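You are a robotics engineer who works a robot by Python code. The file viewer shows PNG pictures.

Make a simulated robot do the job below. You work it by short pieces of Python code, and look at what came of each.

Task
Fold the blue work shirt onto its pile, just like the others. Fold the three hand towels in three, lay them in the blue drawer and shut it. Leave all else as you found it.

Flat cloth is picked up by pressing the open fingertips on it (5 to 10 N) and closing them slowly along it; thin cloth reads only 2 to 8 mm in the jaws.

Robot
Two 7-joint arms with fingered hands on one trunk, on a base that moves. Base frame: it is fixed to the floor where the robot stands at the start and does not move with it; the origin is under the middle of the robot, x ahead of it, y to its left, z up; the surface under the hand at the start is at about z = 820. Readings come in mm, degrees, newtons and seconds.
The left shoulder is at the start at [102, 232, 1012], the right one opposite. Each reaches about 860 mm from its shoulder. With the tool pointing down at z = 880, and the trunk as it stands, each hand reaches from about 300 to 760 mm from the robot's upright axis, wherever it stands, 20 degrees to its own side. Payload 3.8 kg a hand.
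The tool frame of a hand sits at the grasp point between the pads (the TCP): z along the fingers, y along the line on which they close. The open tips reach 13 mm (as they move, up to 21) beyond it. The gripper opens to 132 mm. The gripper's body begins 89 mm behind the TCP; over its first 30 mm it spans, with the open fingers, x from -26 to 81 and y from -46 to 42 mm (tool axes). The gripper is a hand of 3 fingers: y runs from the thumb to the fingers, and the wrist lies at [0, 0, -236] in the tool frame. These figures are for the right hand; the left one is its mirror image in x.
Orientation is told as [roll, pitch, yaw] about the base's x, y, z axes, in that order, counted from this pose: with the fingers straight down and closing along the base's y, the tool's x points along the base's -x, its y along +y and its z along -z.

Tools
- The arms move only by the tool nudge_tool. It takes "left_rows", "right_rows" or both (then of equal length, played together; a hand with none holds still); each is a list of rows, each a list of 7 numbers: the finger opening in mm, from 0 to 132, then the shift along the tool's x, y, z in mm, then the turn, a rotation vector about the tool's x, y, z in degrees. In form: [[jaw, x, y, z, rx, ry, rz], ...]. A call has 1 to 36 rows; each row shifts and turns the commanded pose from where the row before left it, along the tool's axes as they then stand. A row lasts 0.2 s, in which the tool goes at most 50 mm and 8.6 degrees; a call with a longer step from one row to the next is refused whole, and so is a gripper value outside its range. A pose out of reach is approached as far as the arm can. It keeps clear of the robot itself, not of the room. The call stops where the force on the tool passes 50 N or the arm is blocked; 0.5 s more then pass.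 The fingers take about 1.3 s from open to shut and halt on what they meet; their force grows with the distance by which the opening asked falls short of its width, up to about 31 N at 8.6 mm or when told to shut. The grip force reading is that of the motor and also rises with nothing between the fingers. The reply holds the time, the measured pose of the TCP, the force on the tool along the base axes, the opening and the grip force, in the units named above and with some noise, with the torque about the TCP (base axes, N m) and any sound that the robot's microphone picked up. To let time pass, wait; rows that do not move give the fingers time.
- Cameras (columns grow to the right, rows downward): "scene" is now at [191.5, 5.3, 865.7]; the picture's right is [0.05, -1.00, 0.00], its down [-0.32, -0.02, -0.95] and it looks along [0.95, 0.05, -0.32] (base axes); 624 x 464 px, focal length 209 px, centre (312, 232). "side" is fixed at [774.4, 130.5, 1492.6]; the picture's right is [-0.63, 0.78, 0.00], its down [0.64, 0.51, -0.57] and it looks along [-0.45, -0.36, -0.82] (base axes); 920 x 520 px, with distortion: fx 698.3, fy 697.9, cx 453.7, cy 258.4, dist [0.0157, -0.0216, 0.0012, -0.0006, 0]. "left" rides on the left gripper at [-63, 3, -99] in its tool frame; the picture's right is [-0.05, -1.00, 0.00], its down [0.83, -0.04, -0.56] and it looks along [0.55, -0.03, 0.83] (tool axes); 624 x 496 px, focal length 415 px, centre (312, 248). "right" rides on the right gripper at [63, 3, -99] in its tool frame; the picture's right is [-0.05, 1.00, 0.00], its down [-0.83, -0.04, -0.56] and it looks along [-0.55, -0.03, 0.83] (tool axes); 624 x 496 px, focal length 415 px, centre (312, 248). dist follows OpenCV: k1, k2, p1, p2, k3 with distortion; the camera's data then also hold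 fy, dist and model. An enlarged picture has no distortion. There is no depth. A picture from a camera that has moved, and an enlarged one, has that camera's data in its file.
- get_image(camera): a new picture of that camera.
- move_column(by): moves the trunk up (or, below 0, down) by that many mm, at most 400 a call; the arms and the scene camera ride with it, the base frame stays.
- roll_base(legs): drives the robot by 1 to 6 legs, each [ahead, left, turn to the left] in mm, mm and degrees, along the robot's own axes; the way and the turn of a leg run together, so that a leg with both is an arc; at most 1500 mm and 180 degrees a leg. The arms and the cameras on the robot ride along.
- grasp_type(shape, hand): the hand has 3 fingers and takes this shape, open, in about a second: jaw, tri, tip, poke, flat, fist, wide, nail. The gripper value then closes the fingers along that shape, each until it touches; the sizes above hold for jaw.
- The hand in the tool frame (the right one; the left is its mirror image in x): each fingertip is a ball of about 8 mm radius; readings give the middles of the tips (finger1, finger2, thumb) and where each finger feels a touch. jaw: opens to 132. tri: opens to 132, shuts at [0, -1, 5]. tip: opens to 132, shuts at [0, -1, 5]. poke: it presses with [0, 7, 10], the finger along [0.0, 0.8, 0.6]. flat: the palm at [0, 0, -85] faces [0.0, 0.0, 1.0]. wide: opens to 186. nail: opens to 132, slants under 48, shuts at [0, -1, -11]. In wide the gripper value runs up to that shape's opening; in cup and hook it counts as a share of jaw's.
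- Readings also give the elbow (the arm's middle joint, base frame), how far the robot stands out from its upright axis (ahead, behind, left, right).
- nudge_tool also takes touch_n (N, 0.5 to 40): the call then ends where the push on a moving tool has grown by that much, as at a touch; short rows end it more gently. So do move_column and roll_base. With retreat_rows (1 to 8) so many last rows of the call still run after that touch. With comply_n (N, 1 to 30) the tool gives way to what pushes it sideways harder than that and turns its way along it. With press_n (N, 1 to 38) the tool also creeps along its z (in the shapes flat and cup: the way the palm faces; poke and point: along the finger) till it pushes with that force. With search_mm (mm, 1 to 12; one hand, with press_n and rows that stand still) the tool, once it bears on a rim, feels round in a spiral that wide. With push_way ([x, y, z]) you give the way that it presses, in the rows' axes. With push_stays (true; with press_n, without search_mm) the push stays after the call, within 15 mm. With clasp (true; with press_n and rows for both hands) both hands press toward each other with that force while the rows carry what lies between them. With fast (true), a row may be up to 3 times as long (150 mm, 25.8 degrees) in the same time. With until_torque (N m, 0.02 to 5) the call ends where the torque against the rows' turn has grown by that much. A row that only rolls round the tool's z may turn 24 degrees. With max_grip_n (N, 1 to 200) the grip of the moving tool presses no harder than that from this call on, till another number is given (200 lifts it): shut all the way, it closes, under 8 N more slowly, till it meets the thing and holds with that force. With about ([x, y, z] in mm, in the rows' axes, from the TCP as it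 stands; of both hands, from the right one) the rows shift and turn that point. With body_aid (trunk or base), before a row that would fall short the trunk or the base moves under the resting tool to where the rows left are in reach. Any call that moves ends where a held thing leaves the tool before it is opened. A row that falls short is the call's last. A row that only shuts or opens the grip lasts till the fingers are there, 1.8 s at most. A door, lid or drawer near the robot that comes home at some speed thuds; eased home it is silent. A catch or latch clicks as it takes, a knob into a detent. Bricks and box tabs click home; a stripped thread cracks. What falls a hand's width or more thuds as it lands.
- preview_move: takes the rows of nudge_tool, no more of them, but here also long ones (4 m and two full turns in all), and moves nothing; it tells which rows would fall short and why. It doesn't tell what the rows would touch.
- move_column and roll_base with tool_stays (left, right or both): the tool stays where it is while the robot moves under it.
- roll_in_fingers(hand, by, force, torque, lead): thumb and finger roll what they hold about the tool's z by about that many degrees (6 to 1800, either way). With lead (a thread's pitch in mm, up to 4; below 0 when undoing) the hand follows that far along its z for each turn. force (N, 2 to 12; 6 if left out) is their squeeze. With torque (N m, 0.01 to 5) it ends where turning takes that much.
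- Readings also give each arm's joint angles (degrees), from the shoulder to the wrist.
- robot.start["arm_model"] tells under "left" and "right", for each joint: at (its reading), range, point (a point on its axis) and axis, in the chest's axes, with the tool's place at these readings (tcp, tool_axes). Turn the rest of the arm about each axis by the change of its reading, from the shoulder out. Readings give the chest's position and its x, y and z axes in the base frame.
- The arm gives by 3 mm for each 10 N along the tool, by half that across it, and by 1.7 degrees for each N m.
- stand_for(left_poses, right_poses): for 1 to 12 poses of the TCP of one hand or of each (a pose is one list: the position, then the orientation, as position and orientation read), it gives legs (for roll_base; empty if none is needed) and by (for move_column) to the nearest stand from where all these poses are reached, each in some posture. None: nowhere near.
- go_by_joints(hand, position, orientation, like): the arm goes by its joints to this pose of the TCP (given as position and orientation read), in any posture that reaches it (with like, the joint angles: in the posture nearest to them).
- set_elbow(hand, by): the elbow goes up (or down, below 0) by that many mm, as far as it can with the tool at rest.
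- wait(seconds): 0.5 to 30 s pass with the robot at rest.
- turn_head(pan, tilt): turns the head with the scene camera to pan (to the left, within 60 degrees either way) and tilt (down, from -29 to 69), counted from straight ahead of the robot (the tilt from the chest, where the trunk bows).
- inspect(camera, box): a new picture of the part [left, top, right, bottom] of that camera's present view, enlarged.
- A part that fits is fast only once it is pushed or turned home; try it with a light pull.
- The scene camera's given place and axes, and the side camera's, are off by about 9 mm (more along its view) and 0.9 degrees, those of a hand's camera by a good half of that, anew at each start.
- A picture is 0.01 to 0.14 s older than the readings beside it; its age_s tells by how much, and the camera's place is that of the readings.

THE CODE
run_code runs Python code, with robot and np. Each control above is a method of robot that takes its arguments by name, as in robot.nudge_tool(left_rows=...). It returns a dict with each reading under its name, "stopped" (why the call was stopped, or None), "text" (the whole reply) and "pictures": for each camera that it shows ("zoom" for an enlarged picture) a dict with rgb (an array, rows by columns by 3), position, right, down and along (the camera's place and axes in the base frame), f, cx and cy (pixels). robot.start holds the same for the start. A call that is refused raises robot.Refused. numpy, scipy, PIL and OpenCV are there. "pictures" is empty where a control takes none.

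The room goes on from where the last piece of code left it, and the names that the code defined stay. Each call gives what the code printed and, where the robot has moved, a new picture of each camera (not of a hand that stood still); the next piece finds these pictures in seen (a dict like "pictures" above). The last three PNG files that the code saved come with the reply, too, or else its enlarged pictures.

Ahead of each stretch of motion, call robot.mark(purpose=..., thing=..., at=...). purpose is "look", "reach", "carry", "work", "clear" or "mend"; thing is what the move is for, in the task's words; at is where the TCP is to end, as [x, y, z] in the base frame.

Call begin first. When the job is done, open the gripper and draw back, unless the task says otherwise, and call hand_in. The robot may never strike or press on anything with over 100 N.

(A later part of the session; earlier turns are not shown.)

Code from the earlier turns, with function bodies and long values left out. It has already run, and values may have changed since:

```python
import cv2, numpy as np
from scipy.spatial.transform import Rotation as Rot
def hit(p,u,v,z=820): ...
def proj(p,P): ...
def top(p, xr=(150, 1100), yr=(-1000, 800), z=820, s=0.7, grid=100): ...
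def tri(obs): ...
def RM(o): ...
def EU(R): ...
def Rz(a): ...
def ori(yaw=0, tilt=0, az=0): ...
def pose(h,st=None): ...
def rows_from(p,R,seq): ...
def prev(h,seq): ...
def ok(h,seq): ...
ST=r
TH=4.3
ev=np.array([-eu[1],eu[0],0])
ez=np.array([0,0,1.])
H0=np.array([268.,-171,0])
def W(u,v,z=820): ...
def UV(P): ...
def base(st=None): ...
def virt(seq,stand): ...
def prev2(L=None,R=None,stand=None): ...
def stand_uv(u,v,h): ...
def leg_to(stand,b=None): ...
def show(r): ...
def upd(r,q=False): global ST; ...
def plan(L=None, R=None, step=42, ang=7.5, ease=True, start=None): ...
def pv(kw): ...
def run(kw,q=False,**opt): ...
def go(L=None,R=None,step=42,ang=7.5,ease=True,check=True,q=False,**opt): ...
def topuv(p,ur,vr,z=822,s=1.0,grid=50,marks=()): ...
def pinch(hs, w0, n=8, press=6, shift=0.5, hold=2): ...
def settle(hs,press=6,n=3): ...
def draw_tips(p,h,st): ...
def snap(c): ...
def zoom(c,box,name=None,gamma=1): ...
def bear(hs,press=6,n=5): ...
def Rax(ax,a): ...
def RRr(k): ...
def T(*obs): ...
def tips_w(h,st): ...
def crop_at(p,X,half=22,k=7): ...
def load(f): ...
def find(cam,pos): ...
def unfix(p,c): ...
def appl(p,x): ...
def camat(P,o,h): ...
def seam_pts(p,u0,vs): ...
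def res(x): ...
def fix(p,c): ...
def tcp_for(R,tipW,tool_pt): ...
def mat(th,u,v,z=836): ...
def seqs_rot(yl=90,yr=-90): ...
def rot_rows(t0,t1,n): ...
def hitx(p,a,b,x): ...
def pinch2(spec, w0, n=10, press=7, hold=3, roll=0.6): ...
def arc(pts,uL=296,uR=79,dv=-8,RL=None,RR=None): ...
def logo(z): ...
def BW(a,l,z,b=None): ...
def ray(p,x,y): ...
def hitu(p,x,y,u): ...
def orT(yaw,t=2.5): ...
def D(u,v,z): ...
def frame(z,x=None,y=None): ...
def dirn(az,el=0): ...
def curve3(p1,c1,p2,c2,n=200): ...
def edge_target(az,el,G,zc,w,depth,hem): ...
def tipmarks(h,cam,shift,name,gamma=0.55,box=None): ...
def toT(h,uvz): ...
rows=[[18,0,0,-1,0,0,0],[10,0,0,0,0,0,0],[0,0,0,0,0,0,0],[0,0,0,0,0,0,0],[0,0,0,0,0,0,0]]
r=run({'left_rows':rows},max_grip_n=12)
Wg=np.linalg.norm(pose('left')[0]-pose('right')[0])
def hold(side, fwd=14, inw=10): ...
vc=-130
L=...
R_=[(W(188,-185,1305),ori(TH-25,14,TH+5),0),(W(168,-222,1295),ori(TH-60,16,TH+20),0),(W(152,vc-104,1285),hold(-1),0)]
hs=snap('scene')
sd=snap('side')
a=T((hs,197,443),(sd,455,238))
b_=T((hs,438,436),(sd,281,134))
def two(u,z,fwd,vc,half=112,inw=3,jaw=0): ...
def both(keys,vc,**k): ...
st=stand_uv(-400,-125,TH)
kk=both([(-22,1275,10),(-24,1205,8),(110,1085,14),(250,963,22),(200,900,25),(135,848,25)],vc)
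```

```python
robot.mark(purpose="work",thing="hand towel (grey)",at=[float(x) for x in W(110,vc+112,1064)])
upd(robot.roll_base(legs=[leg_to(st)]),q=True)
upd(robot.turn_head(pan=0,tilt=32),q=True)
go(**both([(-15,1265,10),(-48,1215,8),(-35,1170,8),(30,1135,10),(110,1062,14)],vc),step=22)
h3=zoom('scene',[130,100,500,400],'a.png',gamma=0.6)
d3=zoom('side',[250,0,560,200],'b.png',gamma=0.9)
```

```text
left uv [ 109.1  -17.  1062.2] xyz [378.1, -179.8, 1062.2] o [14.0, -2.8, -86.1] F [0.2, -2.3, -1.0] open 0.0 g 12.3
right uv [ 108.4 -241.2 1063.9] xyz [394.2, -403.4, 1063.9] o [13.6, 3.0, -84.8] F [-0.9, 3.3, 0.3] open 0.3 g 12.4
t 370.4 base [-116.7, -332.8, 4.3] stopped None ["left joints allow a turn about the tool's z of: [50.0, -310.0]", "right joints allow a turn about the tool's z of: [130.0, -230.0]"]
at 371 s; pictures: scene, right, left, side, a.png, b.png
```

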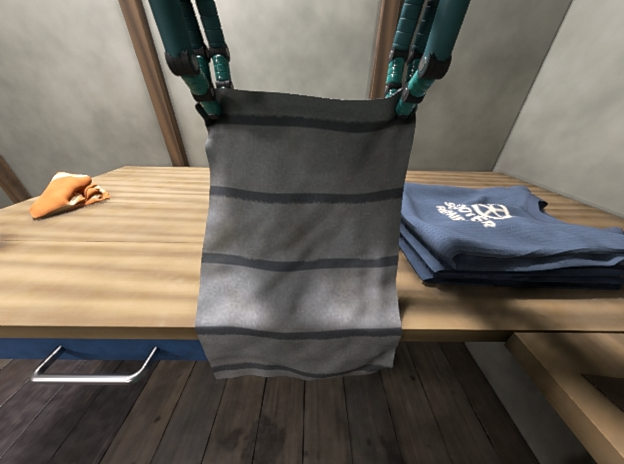

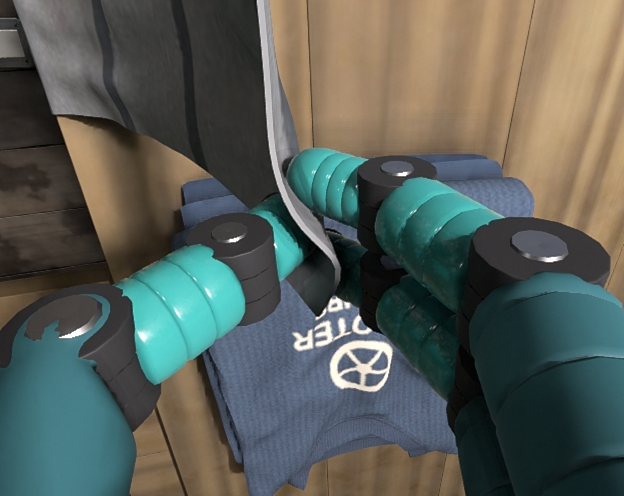

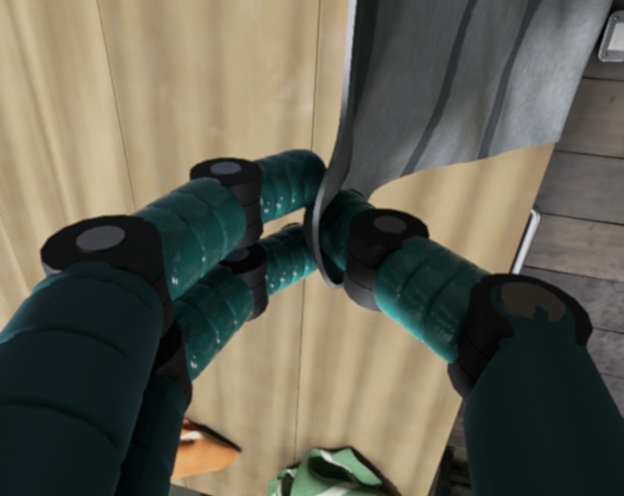

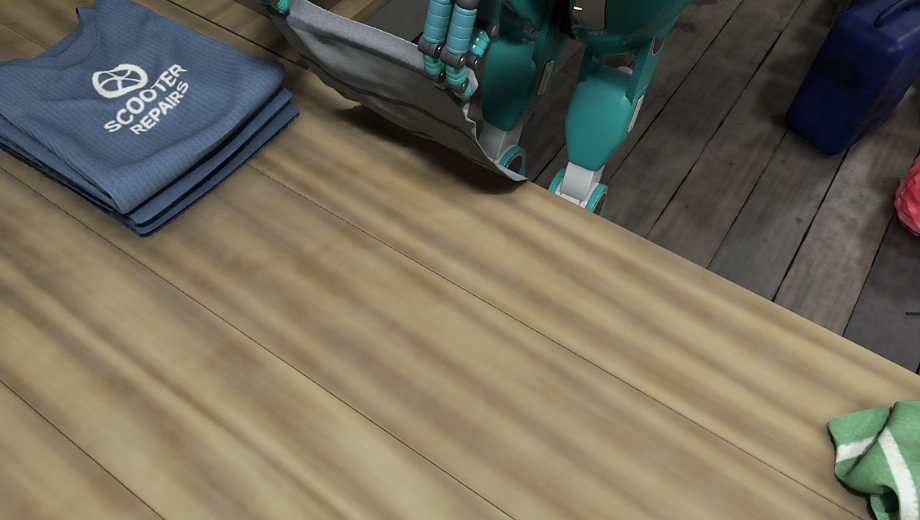

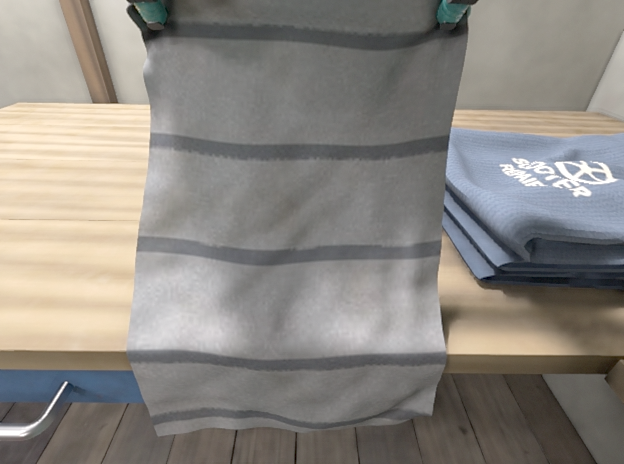

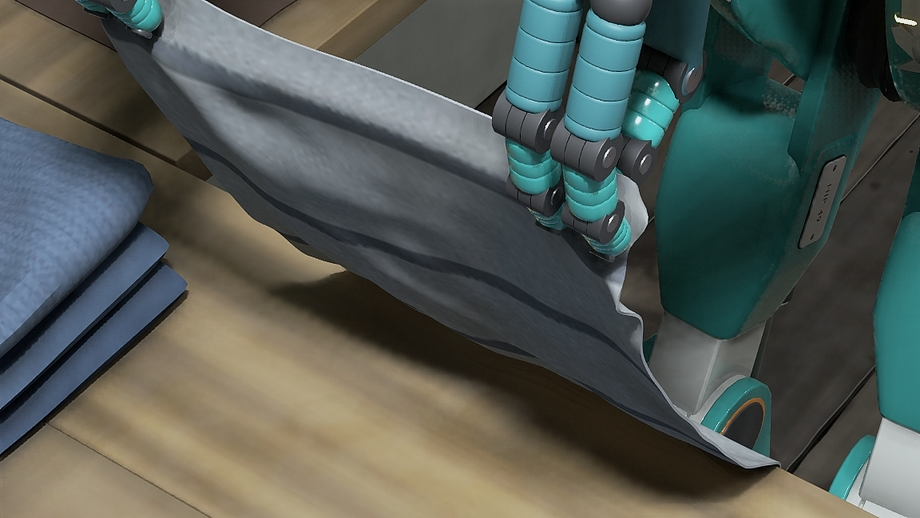

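```python
go(**both([(200,1005,22),(285,945,32)],vc,half=111),step=22)
h3=zoom('scene',[150,160,470,400],'a.png',gamma=0.7)
d3=zoom('side',[230,40,580,300],'b.png',gamma=0.9)
topuv(snap('side'),(-80,330),(-330,80),z=823,s=2,grid=50).save('c.png')
```

```text
left uv [285.9 -18.9 944.8] xyz [554.5, -168.4, 944.8] o [32.2, -1.9, -87.2] F [1.1, -2.8, 0.3] open 0.0 g 12.2
right uv [ 287.5 -241.9  944.1] xyz [572.8, -390.7, 944.1] o [32.2, 1.8, -84.6] F [0.2, 2.4, 0.5] open 0.3 g 12.3
t 373.8 base [-116.7, -332.9, 4.3] stopped None ["left joints allow a turn about the tool's z of: [50.0, -300.0]", "right joints allow a turn about the tool's z of: [110.0, -230.0]"]
at 374 s; pictures: scene, right, left, side, a.png, b.png, c.png
```

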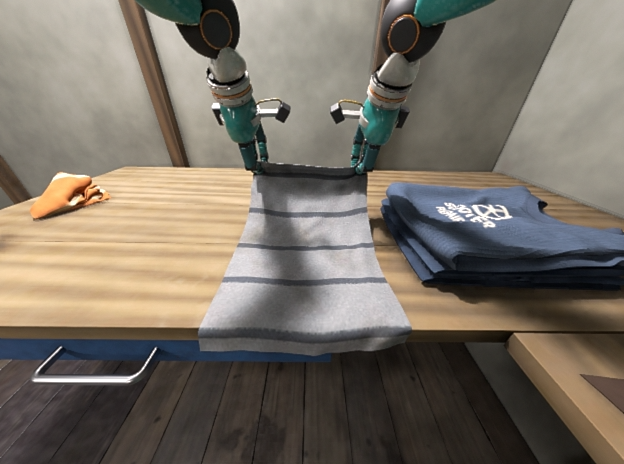

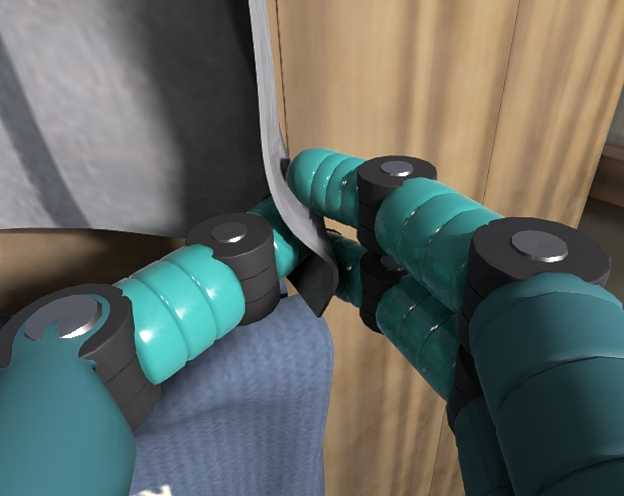

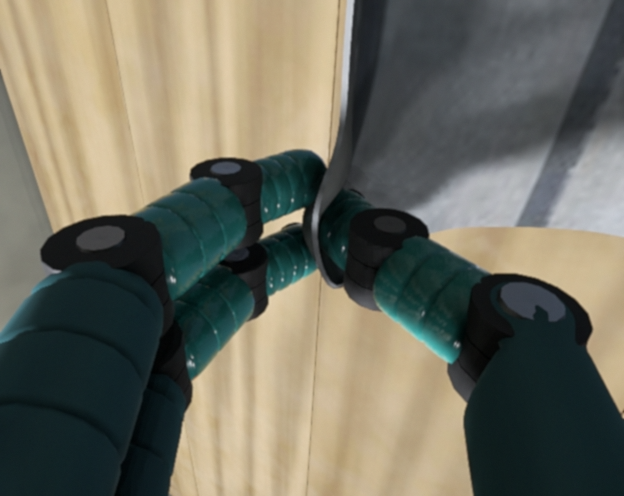

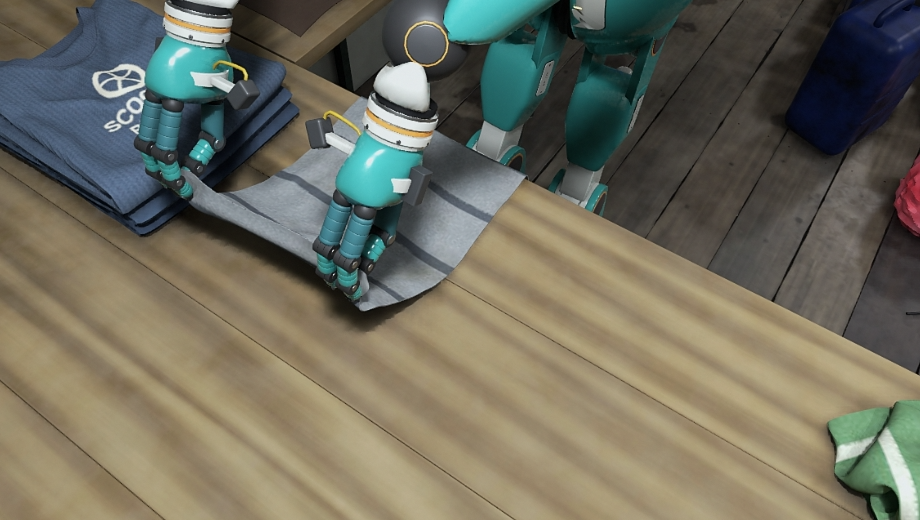

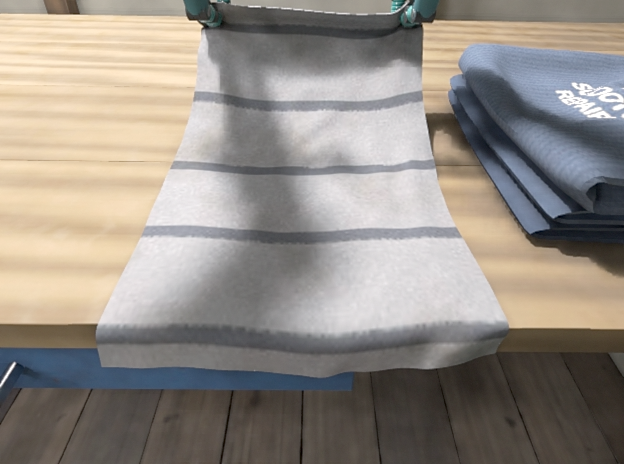

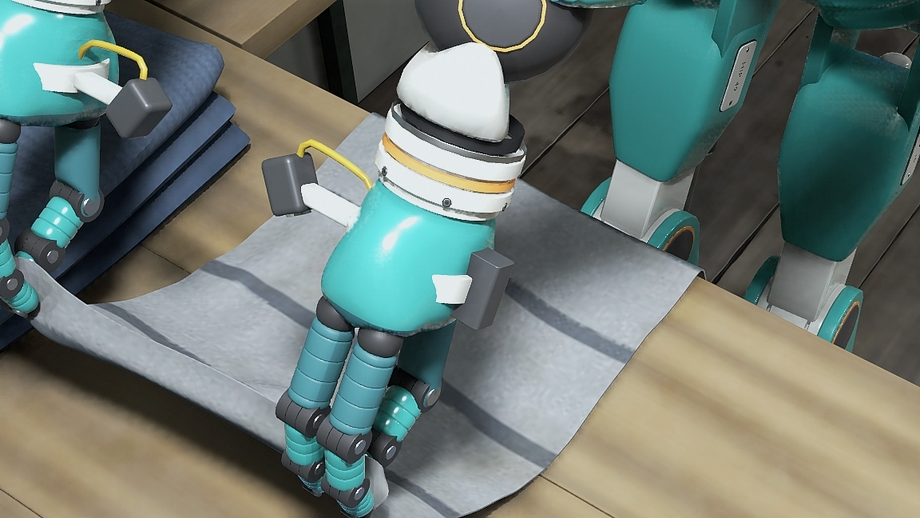

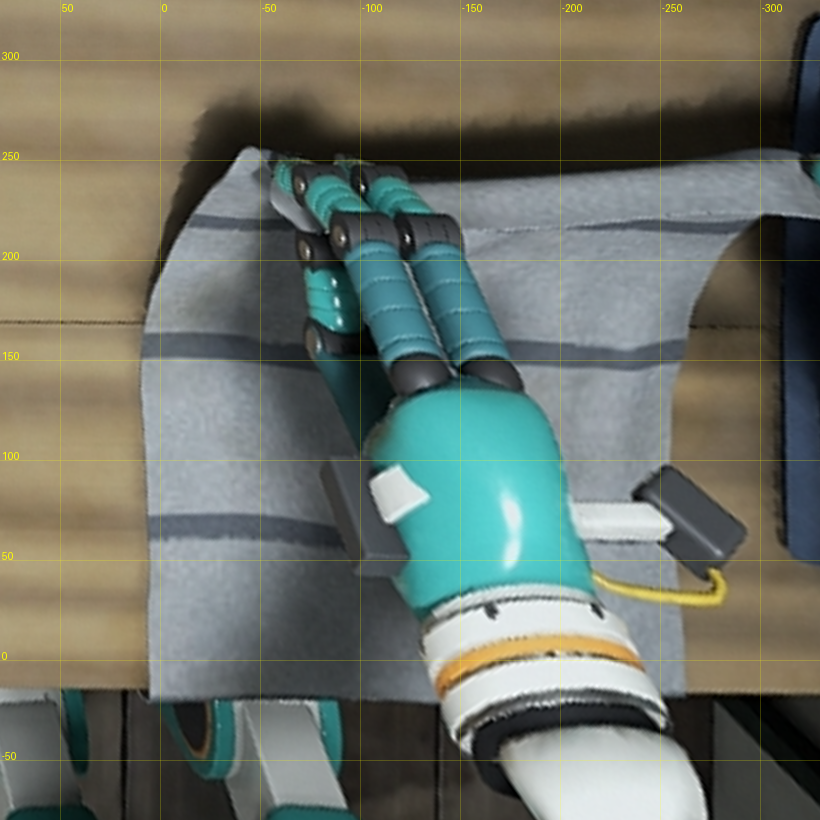

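```python
def hitv(p,x,y,v):
    d=ray(p,x,y); o=np.array(p['position']); t=(v-(o-H0)@ev)/(d@ev); return UV(o+t*d)
zl=zoom('scene',[175,310,245,365],'a.png',gamma=0.7); zr=zoom('scene',[365,310,435,365],'b.png',gamma=0.7)
print(UV(zl['position']))
print(UV(hit(h3,97,326,823)),UV(hit(h3,509,328,823)))
for v in (4,6,8): print(hitv(h3,100,367,v))
for v in (-259,-261,-263): print(hitv(h3,496,351,v))
```

```text
[-184.5 -134.6 1070. ]
[-23.9  13.1 823. ] [ -29.3 -258.2  823. ]
[-46.    4.  813.9]
[-44.    6.  810.2]
[-42.    8.  806.5]
[ -25.1 -259.   788.9]
[ -22.5 -261.   784.4]
[ -20.  -263.   779.8]
at 374 s; pictures: a.png, b.png
```

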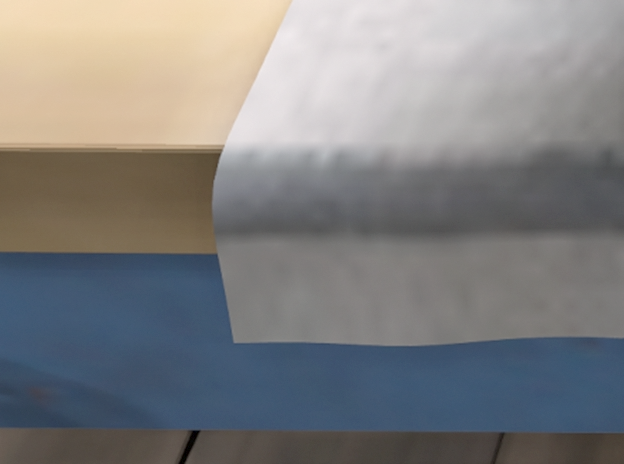

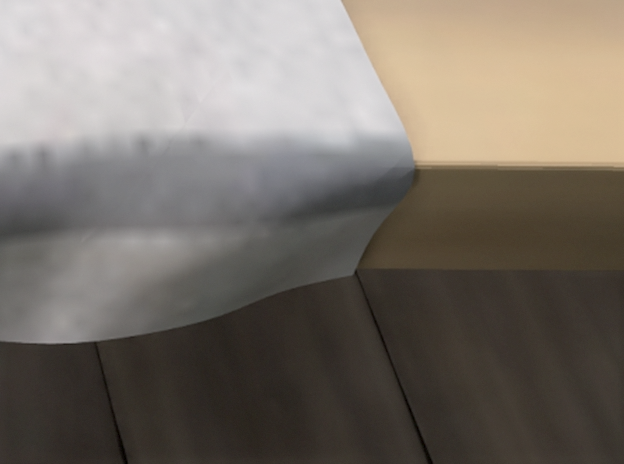

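```python
go(**both([(296,948,33)],vc,half=110.5),step=8)
zl=zoom('scene',[175,310,245,365],'a.png',gamma=0.7); zr=zoom('scene',[365,310,435,365],'b.png',gamma=0.7)
topuv(snap('side'),(-80,130),(-330,80),z=823,s=2,grid=25).save('c.png')
```

```text
left uv [296.1 -18.8 948. ] xyz [564.7, -167.5, 948.0] o [32.7, -2.3, -87.4] F [-0.1, -2.2, 0.5] open 0.0 g 12.2
right uv [ 298.  -241.   948.4] xyz [583.2, -389.0, 948.4] o [33.2, 2.2, -84.4] F [-0.3, 2.1, 0.1] open 0.3 g 11.5
t 375.2 base [-116.7, -332.8, 4.3] stopped None ["left joints allow a turn about the tool's z of: [50.0, -310.0]", "right joints allow a turn about the tool's z of: [130.0, -230.0]"]
at 376 s; pictures: scene, right, left, side, a.png, b.png, c.png
```

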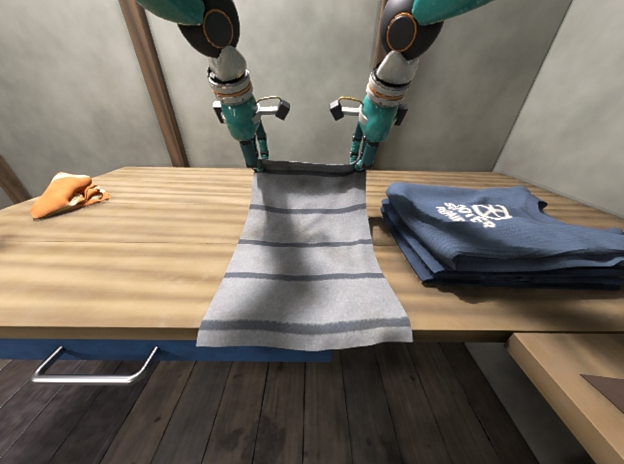

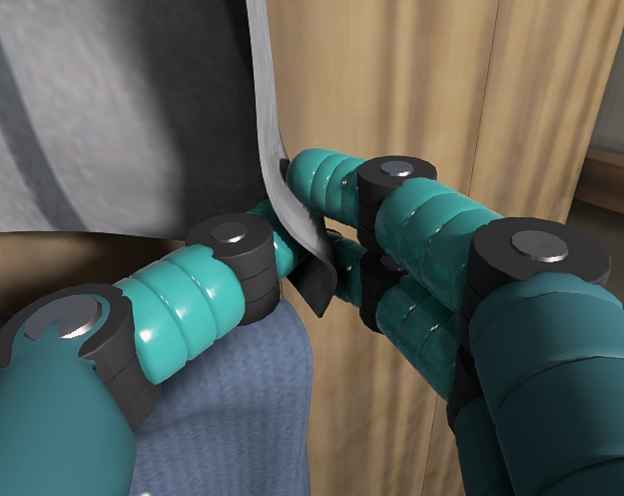

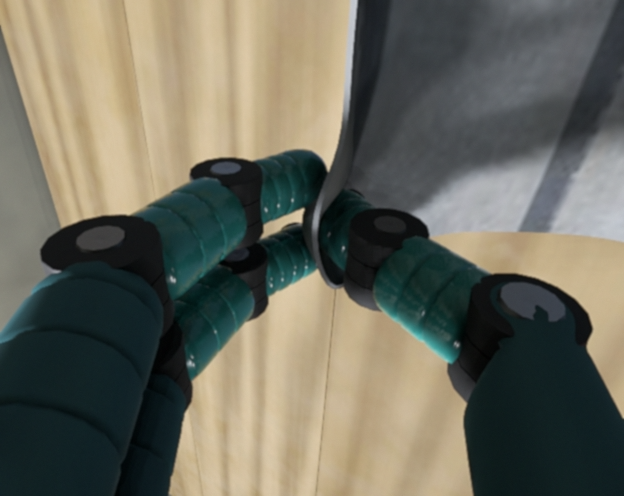

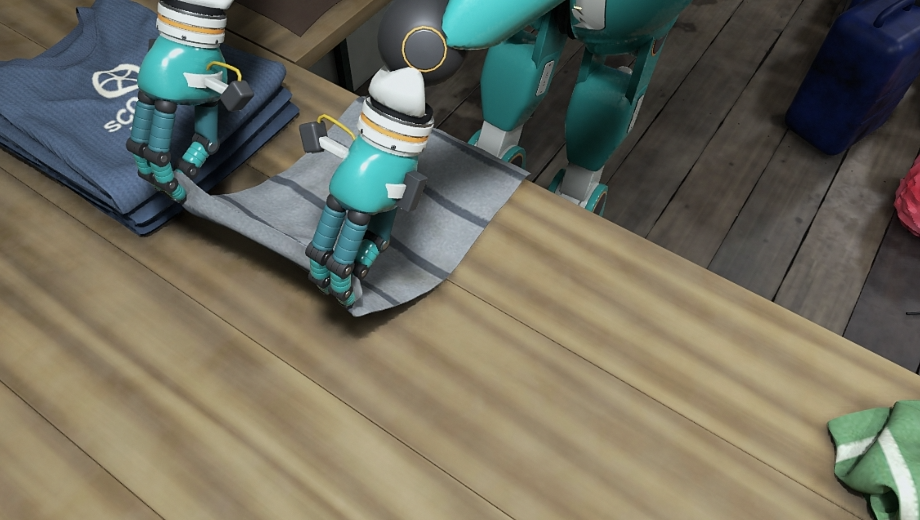

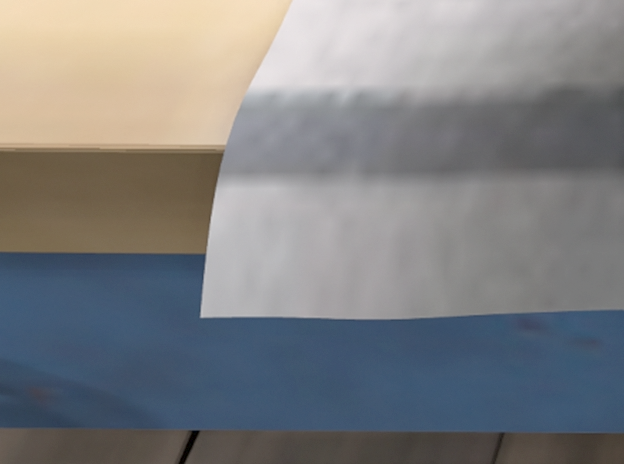

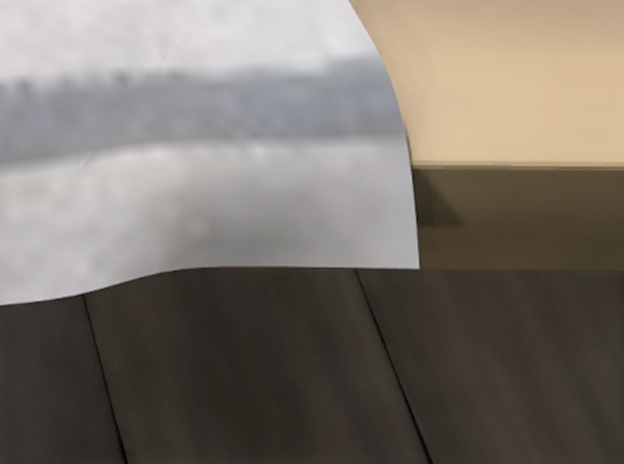

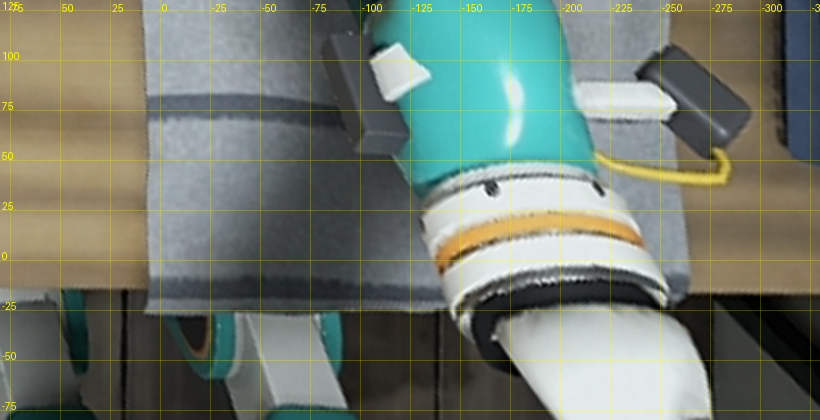

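```python
robot.mark(purpose="work",thing="hand towel (grey)",at=[float(x) for x in W(148,vc+110,850)])
go(**both([(250,934,30),(205,918,28),(172,893,27),(154,868,26),(149,851,25)],vc,half=110),step=18)
h3=zoom('scene',[170,170,450,380],'a.png',gamma=0.7)
d3=zoom('side',[230,40,580,300],'b.png',gamma=0.9)
topuv(snap('side'),(-80,330),(-330,80),z=828,s=2,grid=50).save('c.png')
```

```text
left uv [149.3 -22.4 852.6] xyz [418.6, -182.1, 852.6] o [25.0, -2.5, -86.4] F [-0.2, -0.5, 1.8] open 0.0 g 12.0
right uv [ 147.8 -242.3  852. ] xyz [433.5, -401.5, 852.0] o [25.1, 2.5, -84.5] F [0.0, 0.5, -0.3] open 0.3 g 12.4
t 378.3 base [-116.7, -332.9, 4.3] stopped None ["left joints allow a turn about the tool's z of: [100.0, -310.0]", "right joints allow a turn about the tool's z of: [170.0, -280.0]"]
at 379 s; pictures: scene, right, left, side, a.png, b.png, c.png
```

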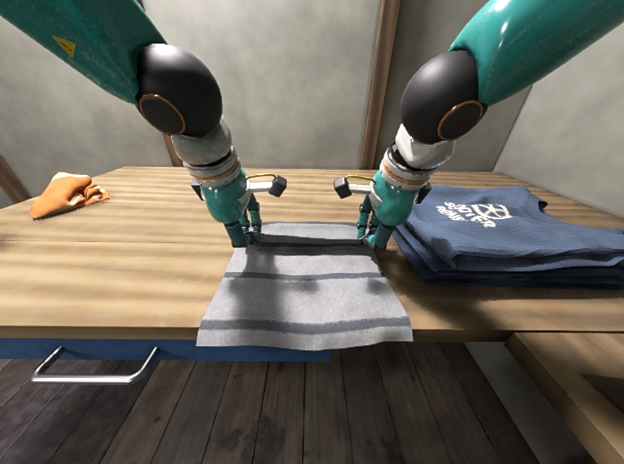

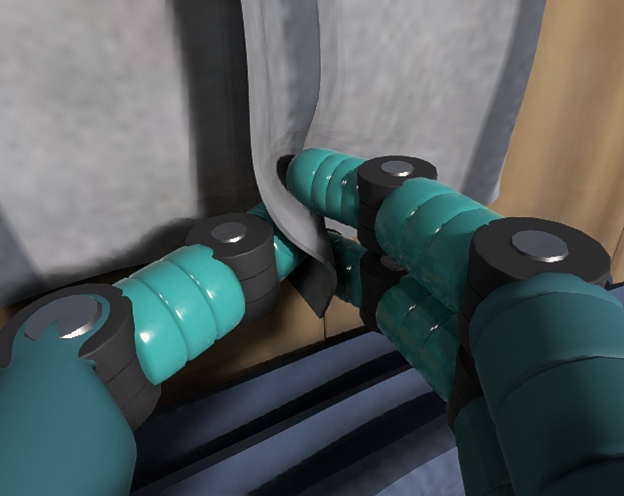

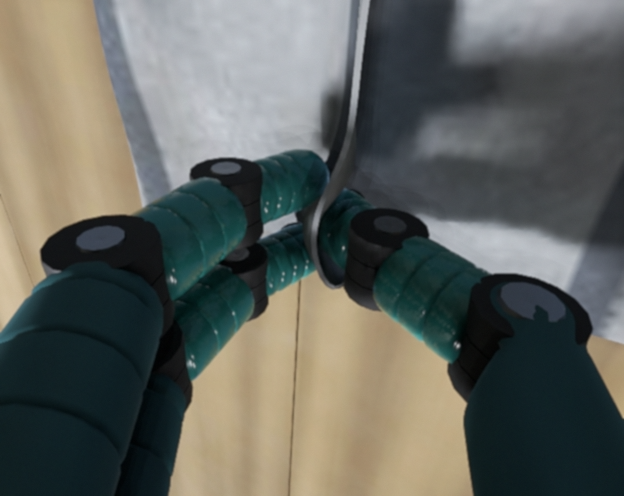

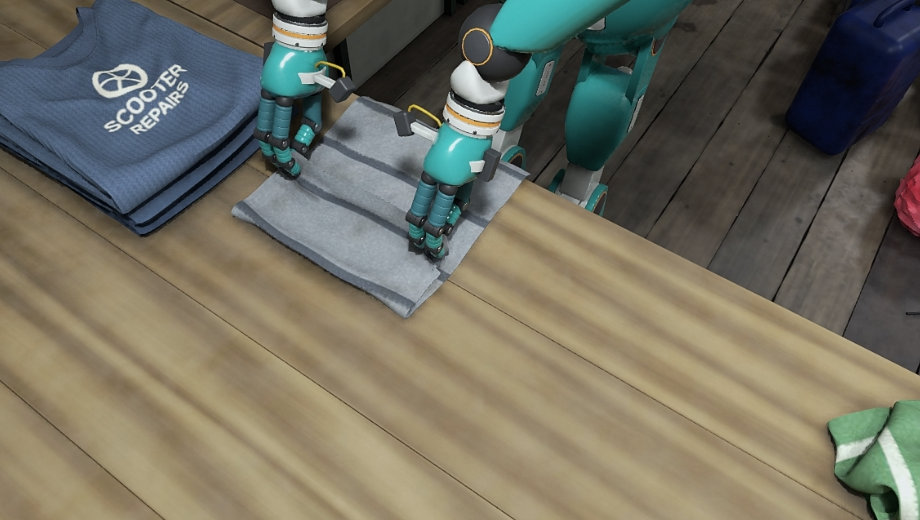

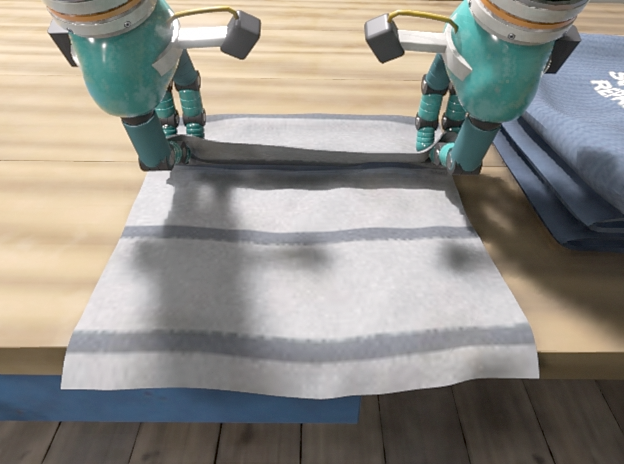

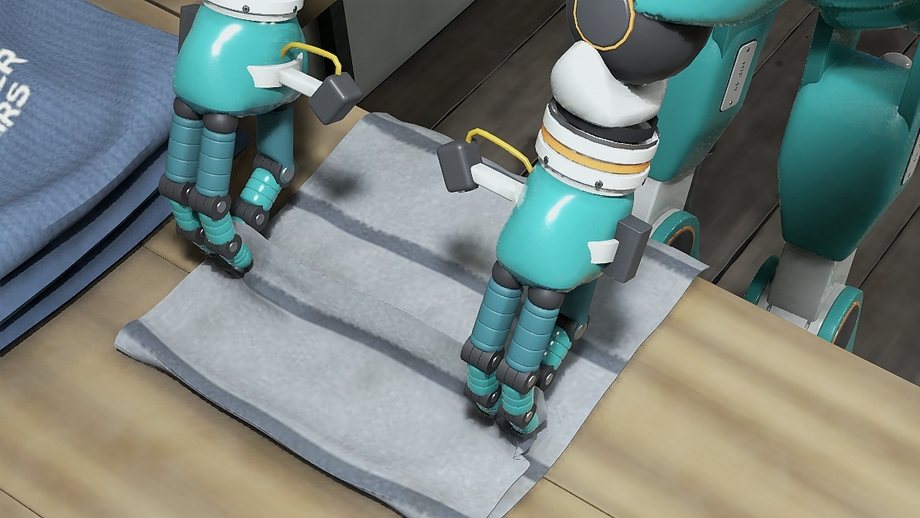

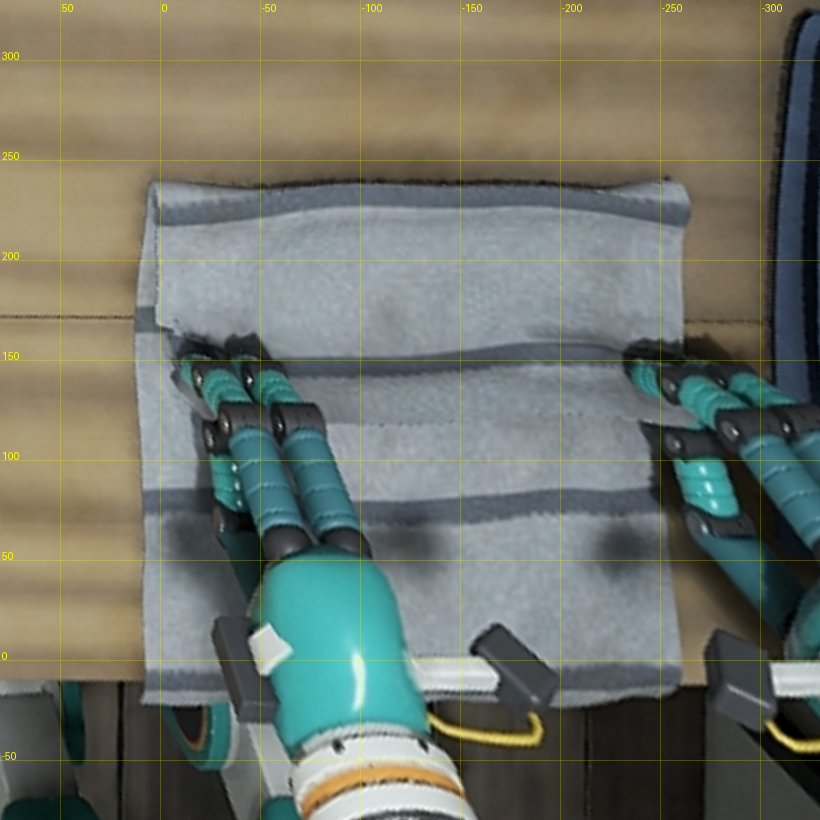

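```python
def edgeR(side,pitch,inw):
    z=dirn(-side*inw,-pitch)
    return frame(z,y=ez)
for pitch,inw in ((20,10),(20,20),(30,10),(30,20),(40,15)):
    L=[(W(60,-15,900),hold(1,40,6),24),(W(-60,-12,835),edgeR(1,pitch,inw),28),(W(-25,-15,822),edgeR(1,pitch,inw),28)]
    R_=[(W(60,-238,900),hold(-1,40,6),24),(W(-60,-241,835),edgeR(-1,pitch,inw),28),(W(-25,-238,822),edgeR(-1,pitch,inw),28)]
    print(pitch,inw,pv(plan(L,R_)))
```

```text
20 10 left hand would fall short: row 4, 5, 6, 7, 8 (row 4: joint 5 at its end (1 is at the shoulder); short by 13.0 mm and 3.0 degrees; another posture of the arm reaches the last pose; with body_aid the robot looks for a place from which the rows are in reach)
20 20 left hand would fall short: row 4, 5, 6, 7, 8, 9 (row 4: joint 5 at its end (1 is at the shoulder); short by 4.0 mm and 1.0 degrees; another posture of the arm reaches the last pose; with body_aid the robot looks for a place from which the rows are in reach)
30 10 left hand would fall short: row 5, 6, 7, 9 (row 5: joint 5 at its end (1 is at the shoulder); short by 14.0 mm and 2.0 degrees; another posture of the arm reaches the last pose; with body_aid the robot looks for a place from which the rows are in reach)
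30 20 left hand would fall short: row 4, 5, 6, 7 (row 4: joint 5 at its end (1 is at the shoulder); short by 4.0 mm and 1.0 degrees; another posture of the arm reaches the last pose; with body_aid the robot looks for a place from which the rows are in reach)
40 15 left hand would fall short: row 6, 7, 8 (row 6: joint 5 at its end (1 is at the shoulder); short by 42.0 mm and 4.0 degrees; another posture of the arm reaches the last pose; with body_aid the robot looks for a place from which the rows are in reach)
at 379 s; pictures: scene, side
```

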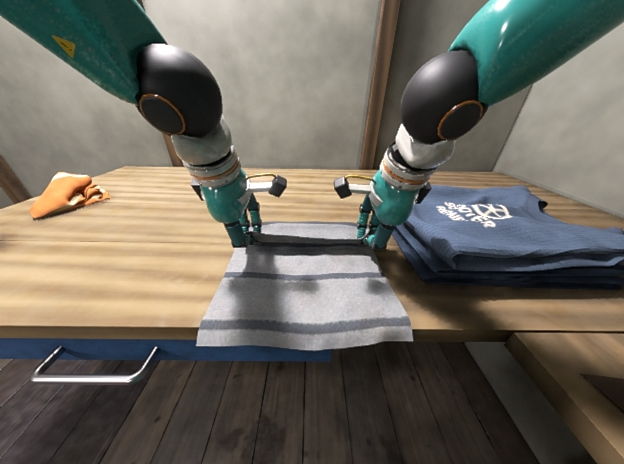

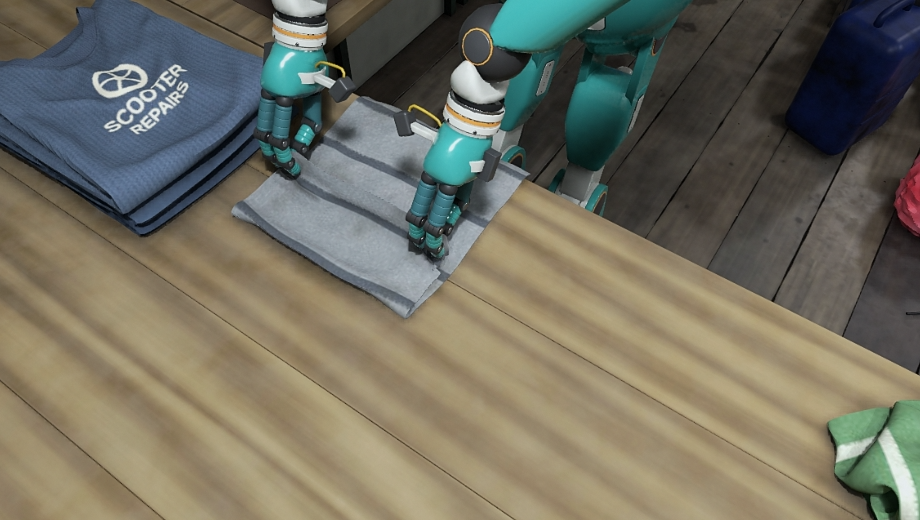

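```python
am=robot.start['arm_model']
for h in ('left','right'):
    print(h,ST[h+'_joint angles'],np.round(UV(np.array(ST[h+'_elbow']))))
    m=am[h]; print(type(m), list(m.keys()) if isinstance(m,dict) else len(m))
print(am['left'])
print(am['right'])
print(ST['chest position'],ST['chest axes'])
```

```text
left [108.5, 38.9, -123.8, 96.1, -110.7, 37.1, -85.1] [ -61.  171. 1274.]
<class 'dict'> ['at', 'range', 'point', 'axis', 'slides', 'tcp', 'tool_axes']
right [109.1, 38.9, -125.0, 96.7, 68.7, -36.0, 95.5] [ -65. -432. 1277.]
<class 'dict'> ['at', 'range', 'point', 'axis', 'slides', 'tcp', 'tool_axes']
{'at': [138.31, 54.28, -64.72, 76.29, -73.87, 115.16, -31.32], 'range': [[-66.0, 170.0], [-23.0, 147.0], [-147.0, 147.0], [2.0, 144.0], [-164.0, 164.0], [-115.0, 115.0], [-172.0, 172.0]], 'point': [[20.0, 173.9, 0.0], [33.6, 232.4, 34.0], [84.9, 271.1, 106.3], [205.9, 335.0, 288.2], [236.9, 279.1, 364.8], [270.9, 122.7, 488.6], [300.5, 122.7, 442.2]], 'axis': [[0.0, -0.9553, -0.2955], [-0.7468, -0.1965, 0.6353], [-0.5305, -0.4001, -0.7473], [0.8466, -0.2045, -0.4914], [-0.1683, 0.7731, -0.6116], [0.7203, 0.52, 0.4591], [-0.5375, 0.0002, 0.8432]], 'slides': [False, False, False, False, False, False, False], 'tcp': [398.0, 122.6, 289.3], 'tool_axes': [[-0.8432, -0.0002, -0.5375], [-0.0001, 1.0, -0.0002], [0.5375, -0.0002, -0.8432]]}
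{'at': [79.53, 90.84, -10.43, 129.0, 114.78, -113.51, -23.88], 'range': [[-66.0, 170.0], [-23.0, 147.0], [-147.0, 147.0], [2.0, 144.0], [-164.0, 164.0], [-115.0, 115.0], [-172.0, 172.0]], 'point': [[20.0, -173.9, 0.0], [40.1, -238.0, 15.9], [66.8, -328.1, 38.6], [139.6, -528.8, 117.6], [161.8, -464.3, 190.3], [181.5, -294.4, 298.6], [211.2, -294.5, 252.3]], 'axis': [[0.0, -0.9553, 0.2955], [-0.1818, -0.2906, -0.9394], [0.2767, -0.9318, 0.2347], [-0.8951, -0.1611, 0.4157], [0.0975, 0.8391, 0.5352], [0.7702, -0.4042, 0.4935], [0.5391, -0.0009, -0.8422]], 'slides': [False, False, False, False, False, False, False], 'tcp': [308.9, -294.7, 99.6], 'tool_axes': [[-0.8422, -0.0007, -0.5391], [-0.0001, 1.0, -0.0012], [0.5391, -0.0009, -0.8422]]}
[-135.6, -331.8, 1182.8] [[0.9897, 0.0727, -0.1232], [-0.0732, 0.9973, 0.0], [0.1228, 0.0091, 0.9924]]
at 379 s; pictures: none, as the robot has not moved
```

```python
from scipy.optimize import least_squares
def chest(ST_=None):
    s=ST_ or ST; return np.array(s['chest position']),np.array(s['chest axes']).T
def FK(h,q,ch=None):
    m=am[h]; Rm=np.eye(3); t=np.zeros(3); pts=[]
    for i in range(7):
        p=np.array(m['point'][i]); a=np.array(m['axis'][i]); a/=np.linalg.norm(a)
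        pts.append(Rm@p+t)
        Ri=Rot.from_rotvec(a*np.radians(q[i]-m['at'][i])).as_matrix()
        t=Rm@(p-Ri@p)+t; Rm=Rm@Ri
    c,C=ch or chest()
    return c+C@(Rm@np.array(m['tcp'])+t), C@Rm@np.array(m['tool_axes']).T, [c+C@x for x in pts]
for h in ('left','right'):
    p,R,pts=FK(h,ST[h+'_joint angles']); print(np.round(p-pose(h)[0],1),np.round(Rot.from_matrix(R.T@pose(h)[1]).magnitude()*57.3,1),np.round(UV(pts[3])),np.round(UV(pts[1])))
def IK(h,P,R,q0,ch=None,w=0.02):
    lo,hi=np.array(am[h]['range']).T
    def f(q):
        p,Q,_=FK(h,q,ch); return np.r_[(p-P),Rot.from_matrix(Q.T@R).as_rotvec()*300,w*(q-q0)]
    s=least_squares(f,np.clip(q0,lo+1,hi-1),bounds=(lo,hi)); return s.x,np.linalg.norm(s.fun[:6])
for h,side,v in (('right',-1,-238),('left',1,-15)):
    q=np.array(ST['right_joint angles'])
    for P,R in [(W(100,v,880),hold(side,35,4)),(W(40,v,890),edgeR(side,42,8)),(W(-20,v,870),edgeR(side,32,12)),(W(-60,v,835),edgeR(side,25,15)),(W(-25,v,822),edgeR(side,25,15))]:
        q,e=IK(h,P,R,q); print(h,np.round(q),round(e,1),np.round(UV(FK(h,q)[2][3])))
```

```text
[ 0.9  0.7 -0.8] 0.2 [ -63.  172. 1273.] [-372.  105. 1203.]
[ 0.3 -0.2 -1.1] 0.2 [ -65. -433. 1276.] [-373. -365. 1204.]
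right [ 107.   45. -119.  116.   42.  -52.  117.] 0.0 [ -74. -468. 1276.]
right [ 102.   46. -121.  133.   17.  -74.  129.] 0.0 [ -72. -478. 1246.]
right [  90.   39. -127.  140.   -5.  -95.  134.] 0.0 [ -65. -467. 1174.]
right [  80.   32. -135.  136.  -21. -107.  135.] 0.0 [ -73. -448. 1102.]
right [  82.   33. -135.  130.  -19.  -99.  137.] 0.0 [ -70. -453. 1117.]
left [ 107.   47. -119.  117.   42.  -52.  117.] 0.0 [ -76.  215. 1276.]
left [ 101.   47. -121.  134.   16.  -74.  128.] 0.0 [ -75.  227. 1245.]
left [  90.   41. -128.  140.   -6.  -95.  133.] 0.0 [ -68.  217. 1172.]
left [  79.   34. -135.  136.  -23. -107.  134.] 0.0 [ -76.  200. 1101.]
left [  81.   35. -135.  131.  -21.  -99.  136.] 0.0 [ -74.  204. 1116.]
at 379 s; pictures: none, as the robot has not moved
```

```python
P0,R0_=W(120,-16,900),hold(1,25,3)
q0,e=IK('left',P0,R0_,np.array(ST['left_joint angles'])); print(np.round(q0),e)
for P1,R1_ in [(W(-50,-12,875),edgeR(1,32,12)),(W(30,-12,900),edgeR(1,45,8))]:
    q1,e=IK('left',P1,R1_,np.array([95,42,-125,135,0,-85,130.])); print(np.round(q1),e)
    for t in np.linspace(0,1,9):
        p,R,_=FK('left',q0+(q1-q0)*t); print(np.round(UV(p)),np.round(R[:,2],2),np.round(R[:,1],2))
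```

```text
[ 115.   45. -124.  107. -110.   40.  -83.] 0.0018235659750253104
[ 103.   23. -143.  144.    2. -103.  158.] 0.16456600618214315
[120. -16. 900.] [ 0.42 -0.02 -0.91] [0.9  0.07 0.42]
[ 25. -84. 861.] [ 0.17 -0.3  -0.94] [ 0.79  0.61 -0.05]
[ -51. -143.  858.] [ 0.01 -0.55 -0.83] [ 0.21  0.82 -0.54]
[ -93. -185.  874.] [-0.01 -0.74 -0.68] [-0.55  0.57 -0.61]
[-101. -204.  887.] [ 0.12 -0.83 -0.55] [-0.98  0.01 -0.22]
[ -86. -196.  888.] [ 0.33 -0.8  -0.5 ] [-0.79 -0.52  0.31]
[ -64. -156.  877.] [ 0.55 -0.66 -0.51] [-0.21 -0.71  0.68]
[-51. -91. 867.] [ 0.73 -0.41 -0.55] [ 0.33 -0.49  0.81]
[-50. -12. 875.] [ 0.84 -0.11 -0.53] [ 0.52 -0.07  0.85]
[ 104.   49. -120.  136.   21.  -72.  127.] 0.005256254979195302
[120. -16. 900.] [ 0.42 -0.02 -0.91] [0.9  0.07 0.42]
[ 47. -74. 882.] [ 0.21 -0.28 -0.94] [ 0.77  0.63 -0.01]
[  -3. -130.  894.] [ 0.1  -0.53 -0.84] [ 0.22  0.83 -0.5 ]
[ -23. -173.  922.] [ 0.11 -0.72 -0.69] [-0.48  0.56 -0.67]
[ -14. -192.  948.] [ 0.24 -0.8  -0.55] [-0.92 -0.01 -0.39]
[  12. -185.  959.] [ 0.43 -0.76 -0.48] [-0.82 -0.56  0.15]
[  38. -149.  950.] [ 0.61 -0.61 -0.51] [-0.26 -0.76  0.59]
[ 47. -88. 926.] [ 0.72 -0.35 -0.6 ] [ 0.37 -0.54  0.76]
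[ 30. -12. 900.] [ 0.71 -0.05 -0.71] [ 0.71 -0.05  0.71]
at 379 s; pictures: none, as the robot has not moved
```

```python
def eR(side,pitch,inw):
    # corner grip: tool turned inward by inw in the cloth plane, then pitched down about the hem (v)
    R=frame(dirn(-side*inw,0),y=ez)
    return Rot.from_rotvec(ev*np.radians(pitch)).as_matrix()@R
for pitch,inw in ((15,30),(15,40),(25,30),(25,40)):
    K=[(110,880,60,10,24),(30,885,40,inw*0.8,26),(-55,845,pitch,inw,28),(-55,822,pitch,inw,28),(-25,822,pitch,inw,28),(-20,850,pitch+5,inw,0),(20,910,pitch+20,inw,0),(100,945,pitch+35,inw,0),(180,910,60,inw,0),(215,860,70,inw,0)]
    L=[(W(u,-15,z),eR(1,p,i),j) for u,z,p,i,j in K]; R_=[(W(u,-238,z),eR(-1,p,i),j) for u,z,p,i,j in K]
    print(pitch,inw,pv(plan(L,R_)))
```

```text
15 30 left hand would fall short: row 9 (row 9: joint 5, 7 at its end (1 is at the shoulder); short by 30.0 mm and 3.0 degrees; another posture of the arm reaches the last pose; with body_aid the robot looks for a place from which the rows are in reach)
15 40 every row is in reach
25 30 every row is in reach
25 40 every row is in reach
at 379 s; pictures: scene, side
```

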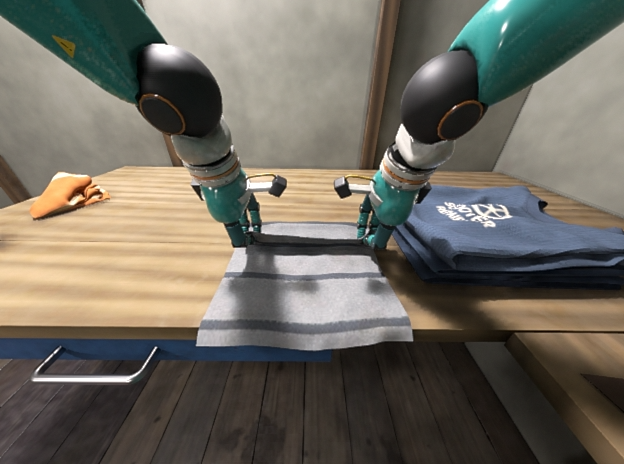

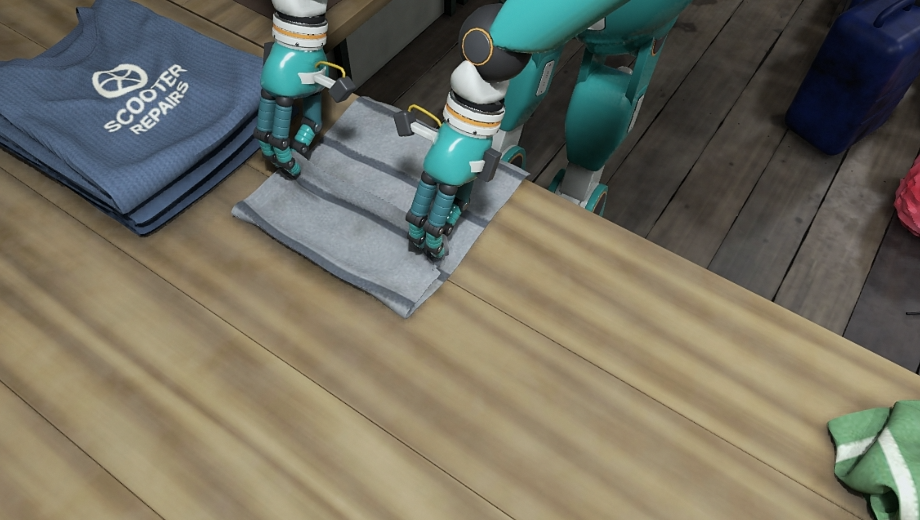

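```python
vc=-127
go(**both([(148,851,25)],vc,half=110),step=10,q=True)
robot.mark(purpose="clear",thing="hand towel (grey)",at=[float(x) for x in W(125,vc+110,880)])
run({h+'_rows':[[10,0,0,-1,0,0,0],[20,0,0,-2,0,0,0],[24,0,0,-2,0,0,0],[24,0,0,0,0,0,0]] for h in ('left','right')},q=True)
robot.mark(purpose="reach",thing="hand towel (grey)",at=[float(x) for x in W(-25,-15,822)])
K=[(128,872,64,4,24),(95,892,58,12,24),(20,890,40,25,26),(-58,852,27,30,28),(-66,828,25,30,28)]
L=[(W(u,-14,z),eR(1,p,i),j) for u,z,p,i,j in K]; R_=[(W(u,-239,z),eR(-1,p,i),j) for u,z,p,i,j in K]
go(L=L,R=R_,step=30,ang=6)
topuv(snap('side'),(-80,330),(-330,80),z=828,s=2,grid=50).save('c.png')
l1=zoom('left',[0,0,624,496],'a.png',gamma=0.8); r1=zoom('right',[0,0,624,496],'b.png',gamma=0.8)
```

```text
left uv [-66.7 -12.2 825.3] xyz [202.4, -188.2, 825.3] o [68.3, -12.2, -113.4] F [0.0, -1.1, 0.2] open 26.9 g 0.0
right uv [ -65.6 -240.7  828.2] xyz [220.6, -415.9, 828.2] o [67.8, 12.3, -57.8] F [-0.5, -0.3, 0.0] open 28.1 g 0.1
t 384.1 base [-116.7, -332.8, 4.3] stopped None ["left joints allow a turn about the tool's z of: [0.0, -110.0]", "right joints allow a turn about the tool's z of: [210.0, -320.0]"]
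at 384 s; pictures: scene, right, left, side, c.png, a.png, b.png
```

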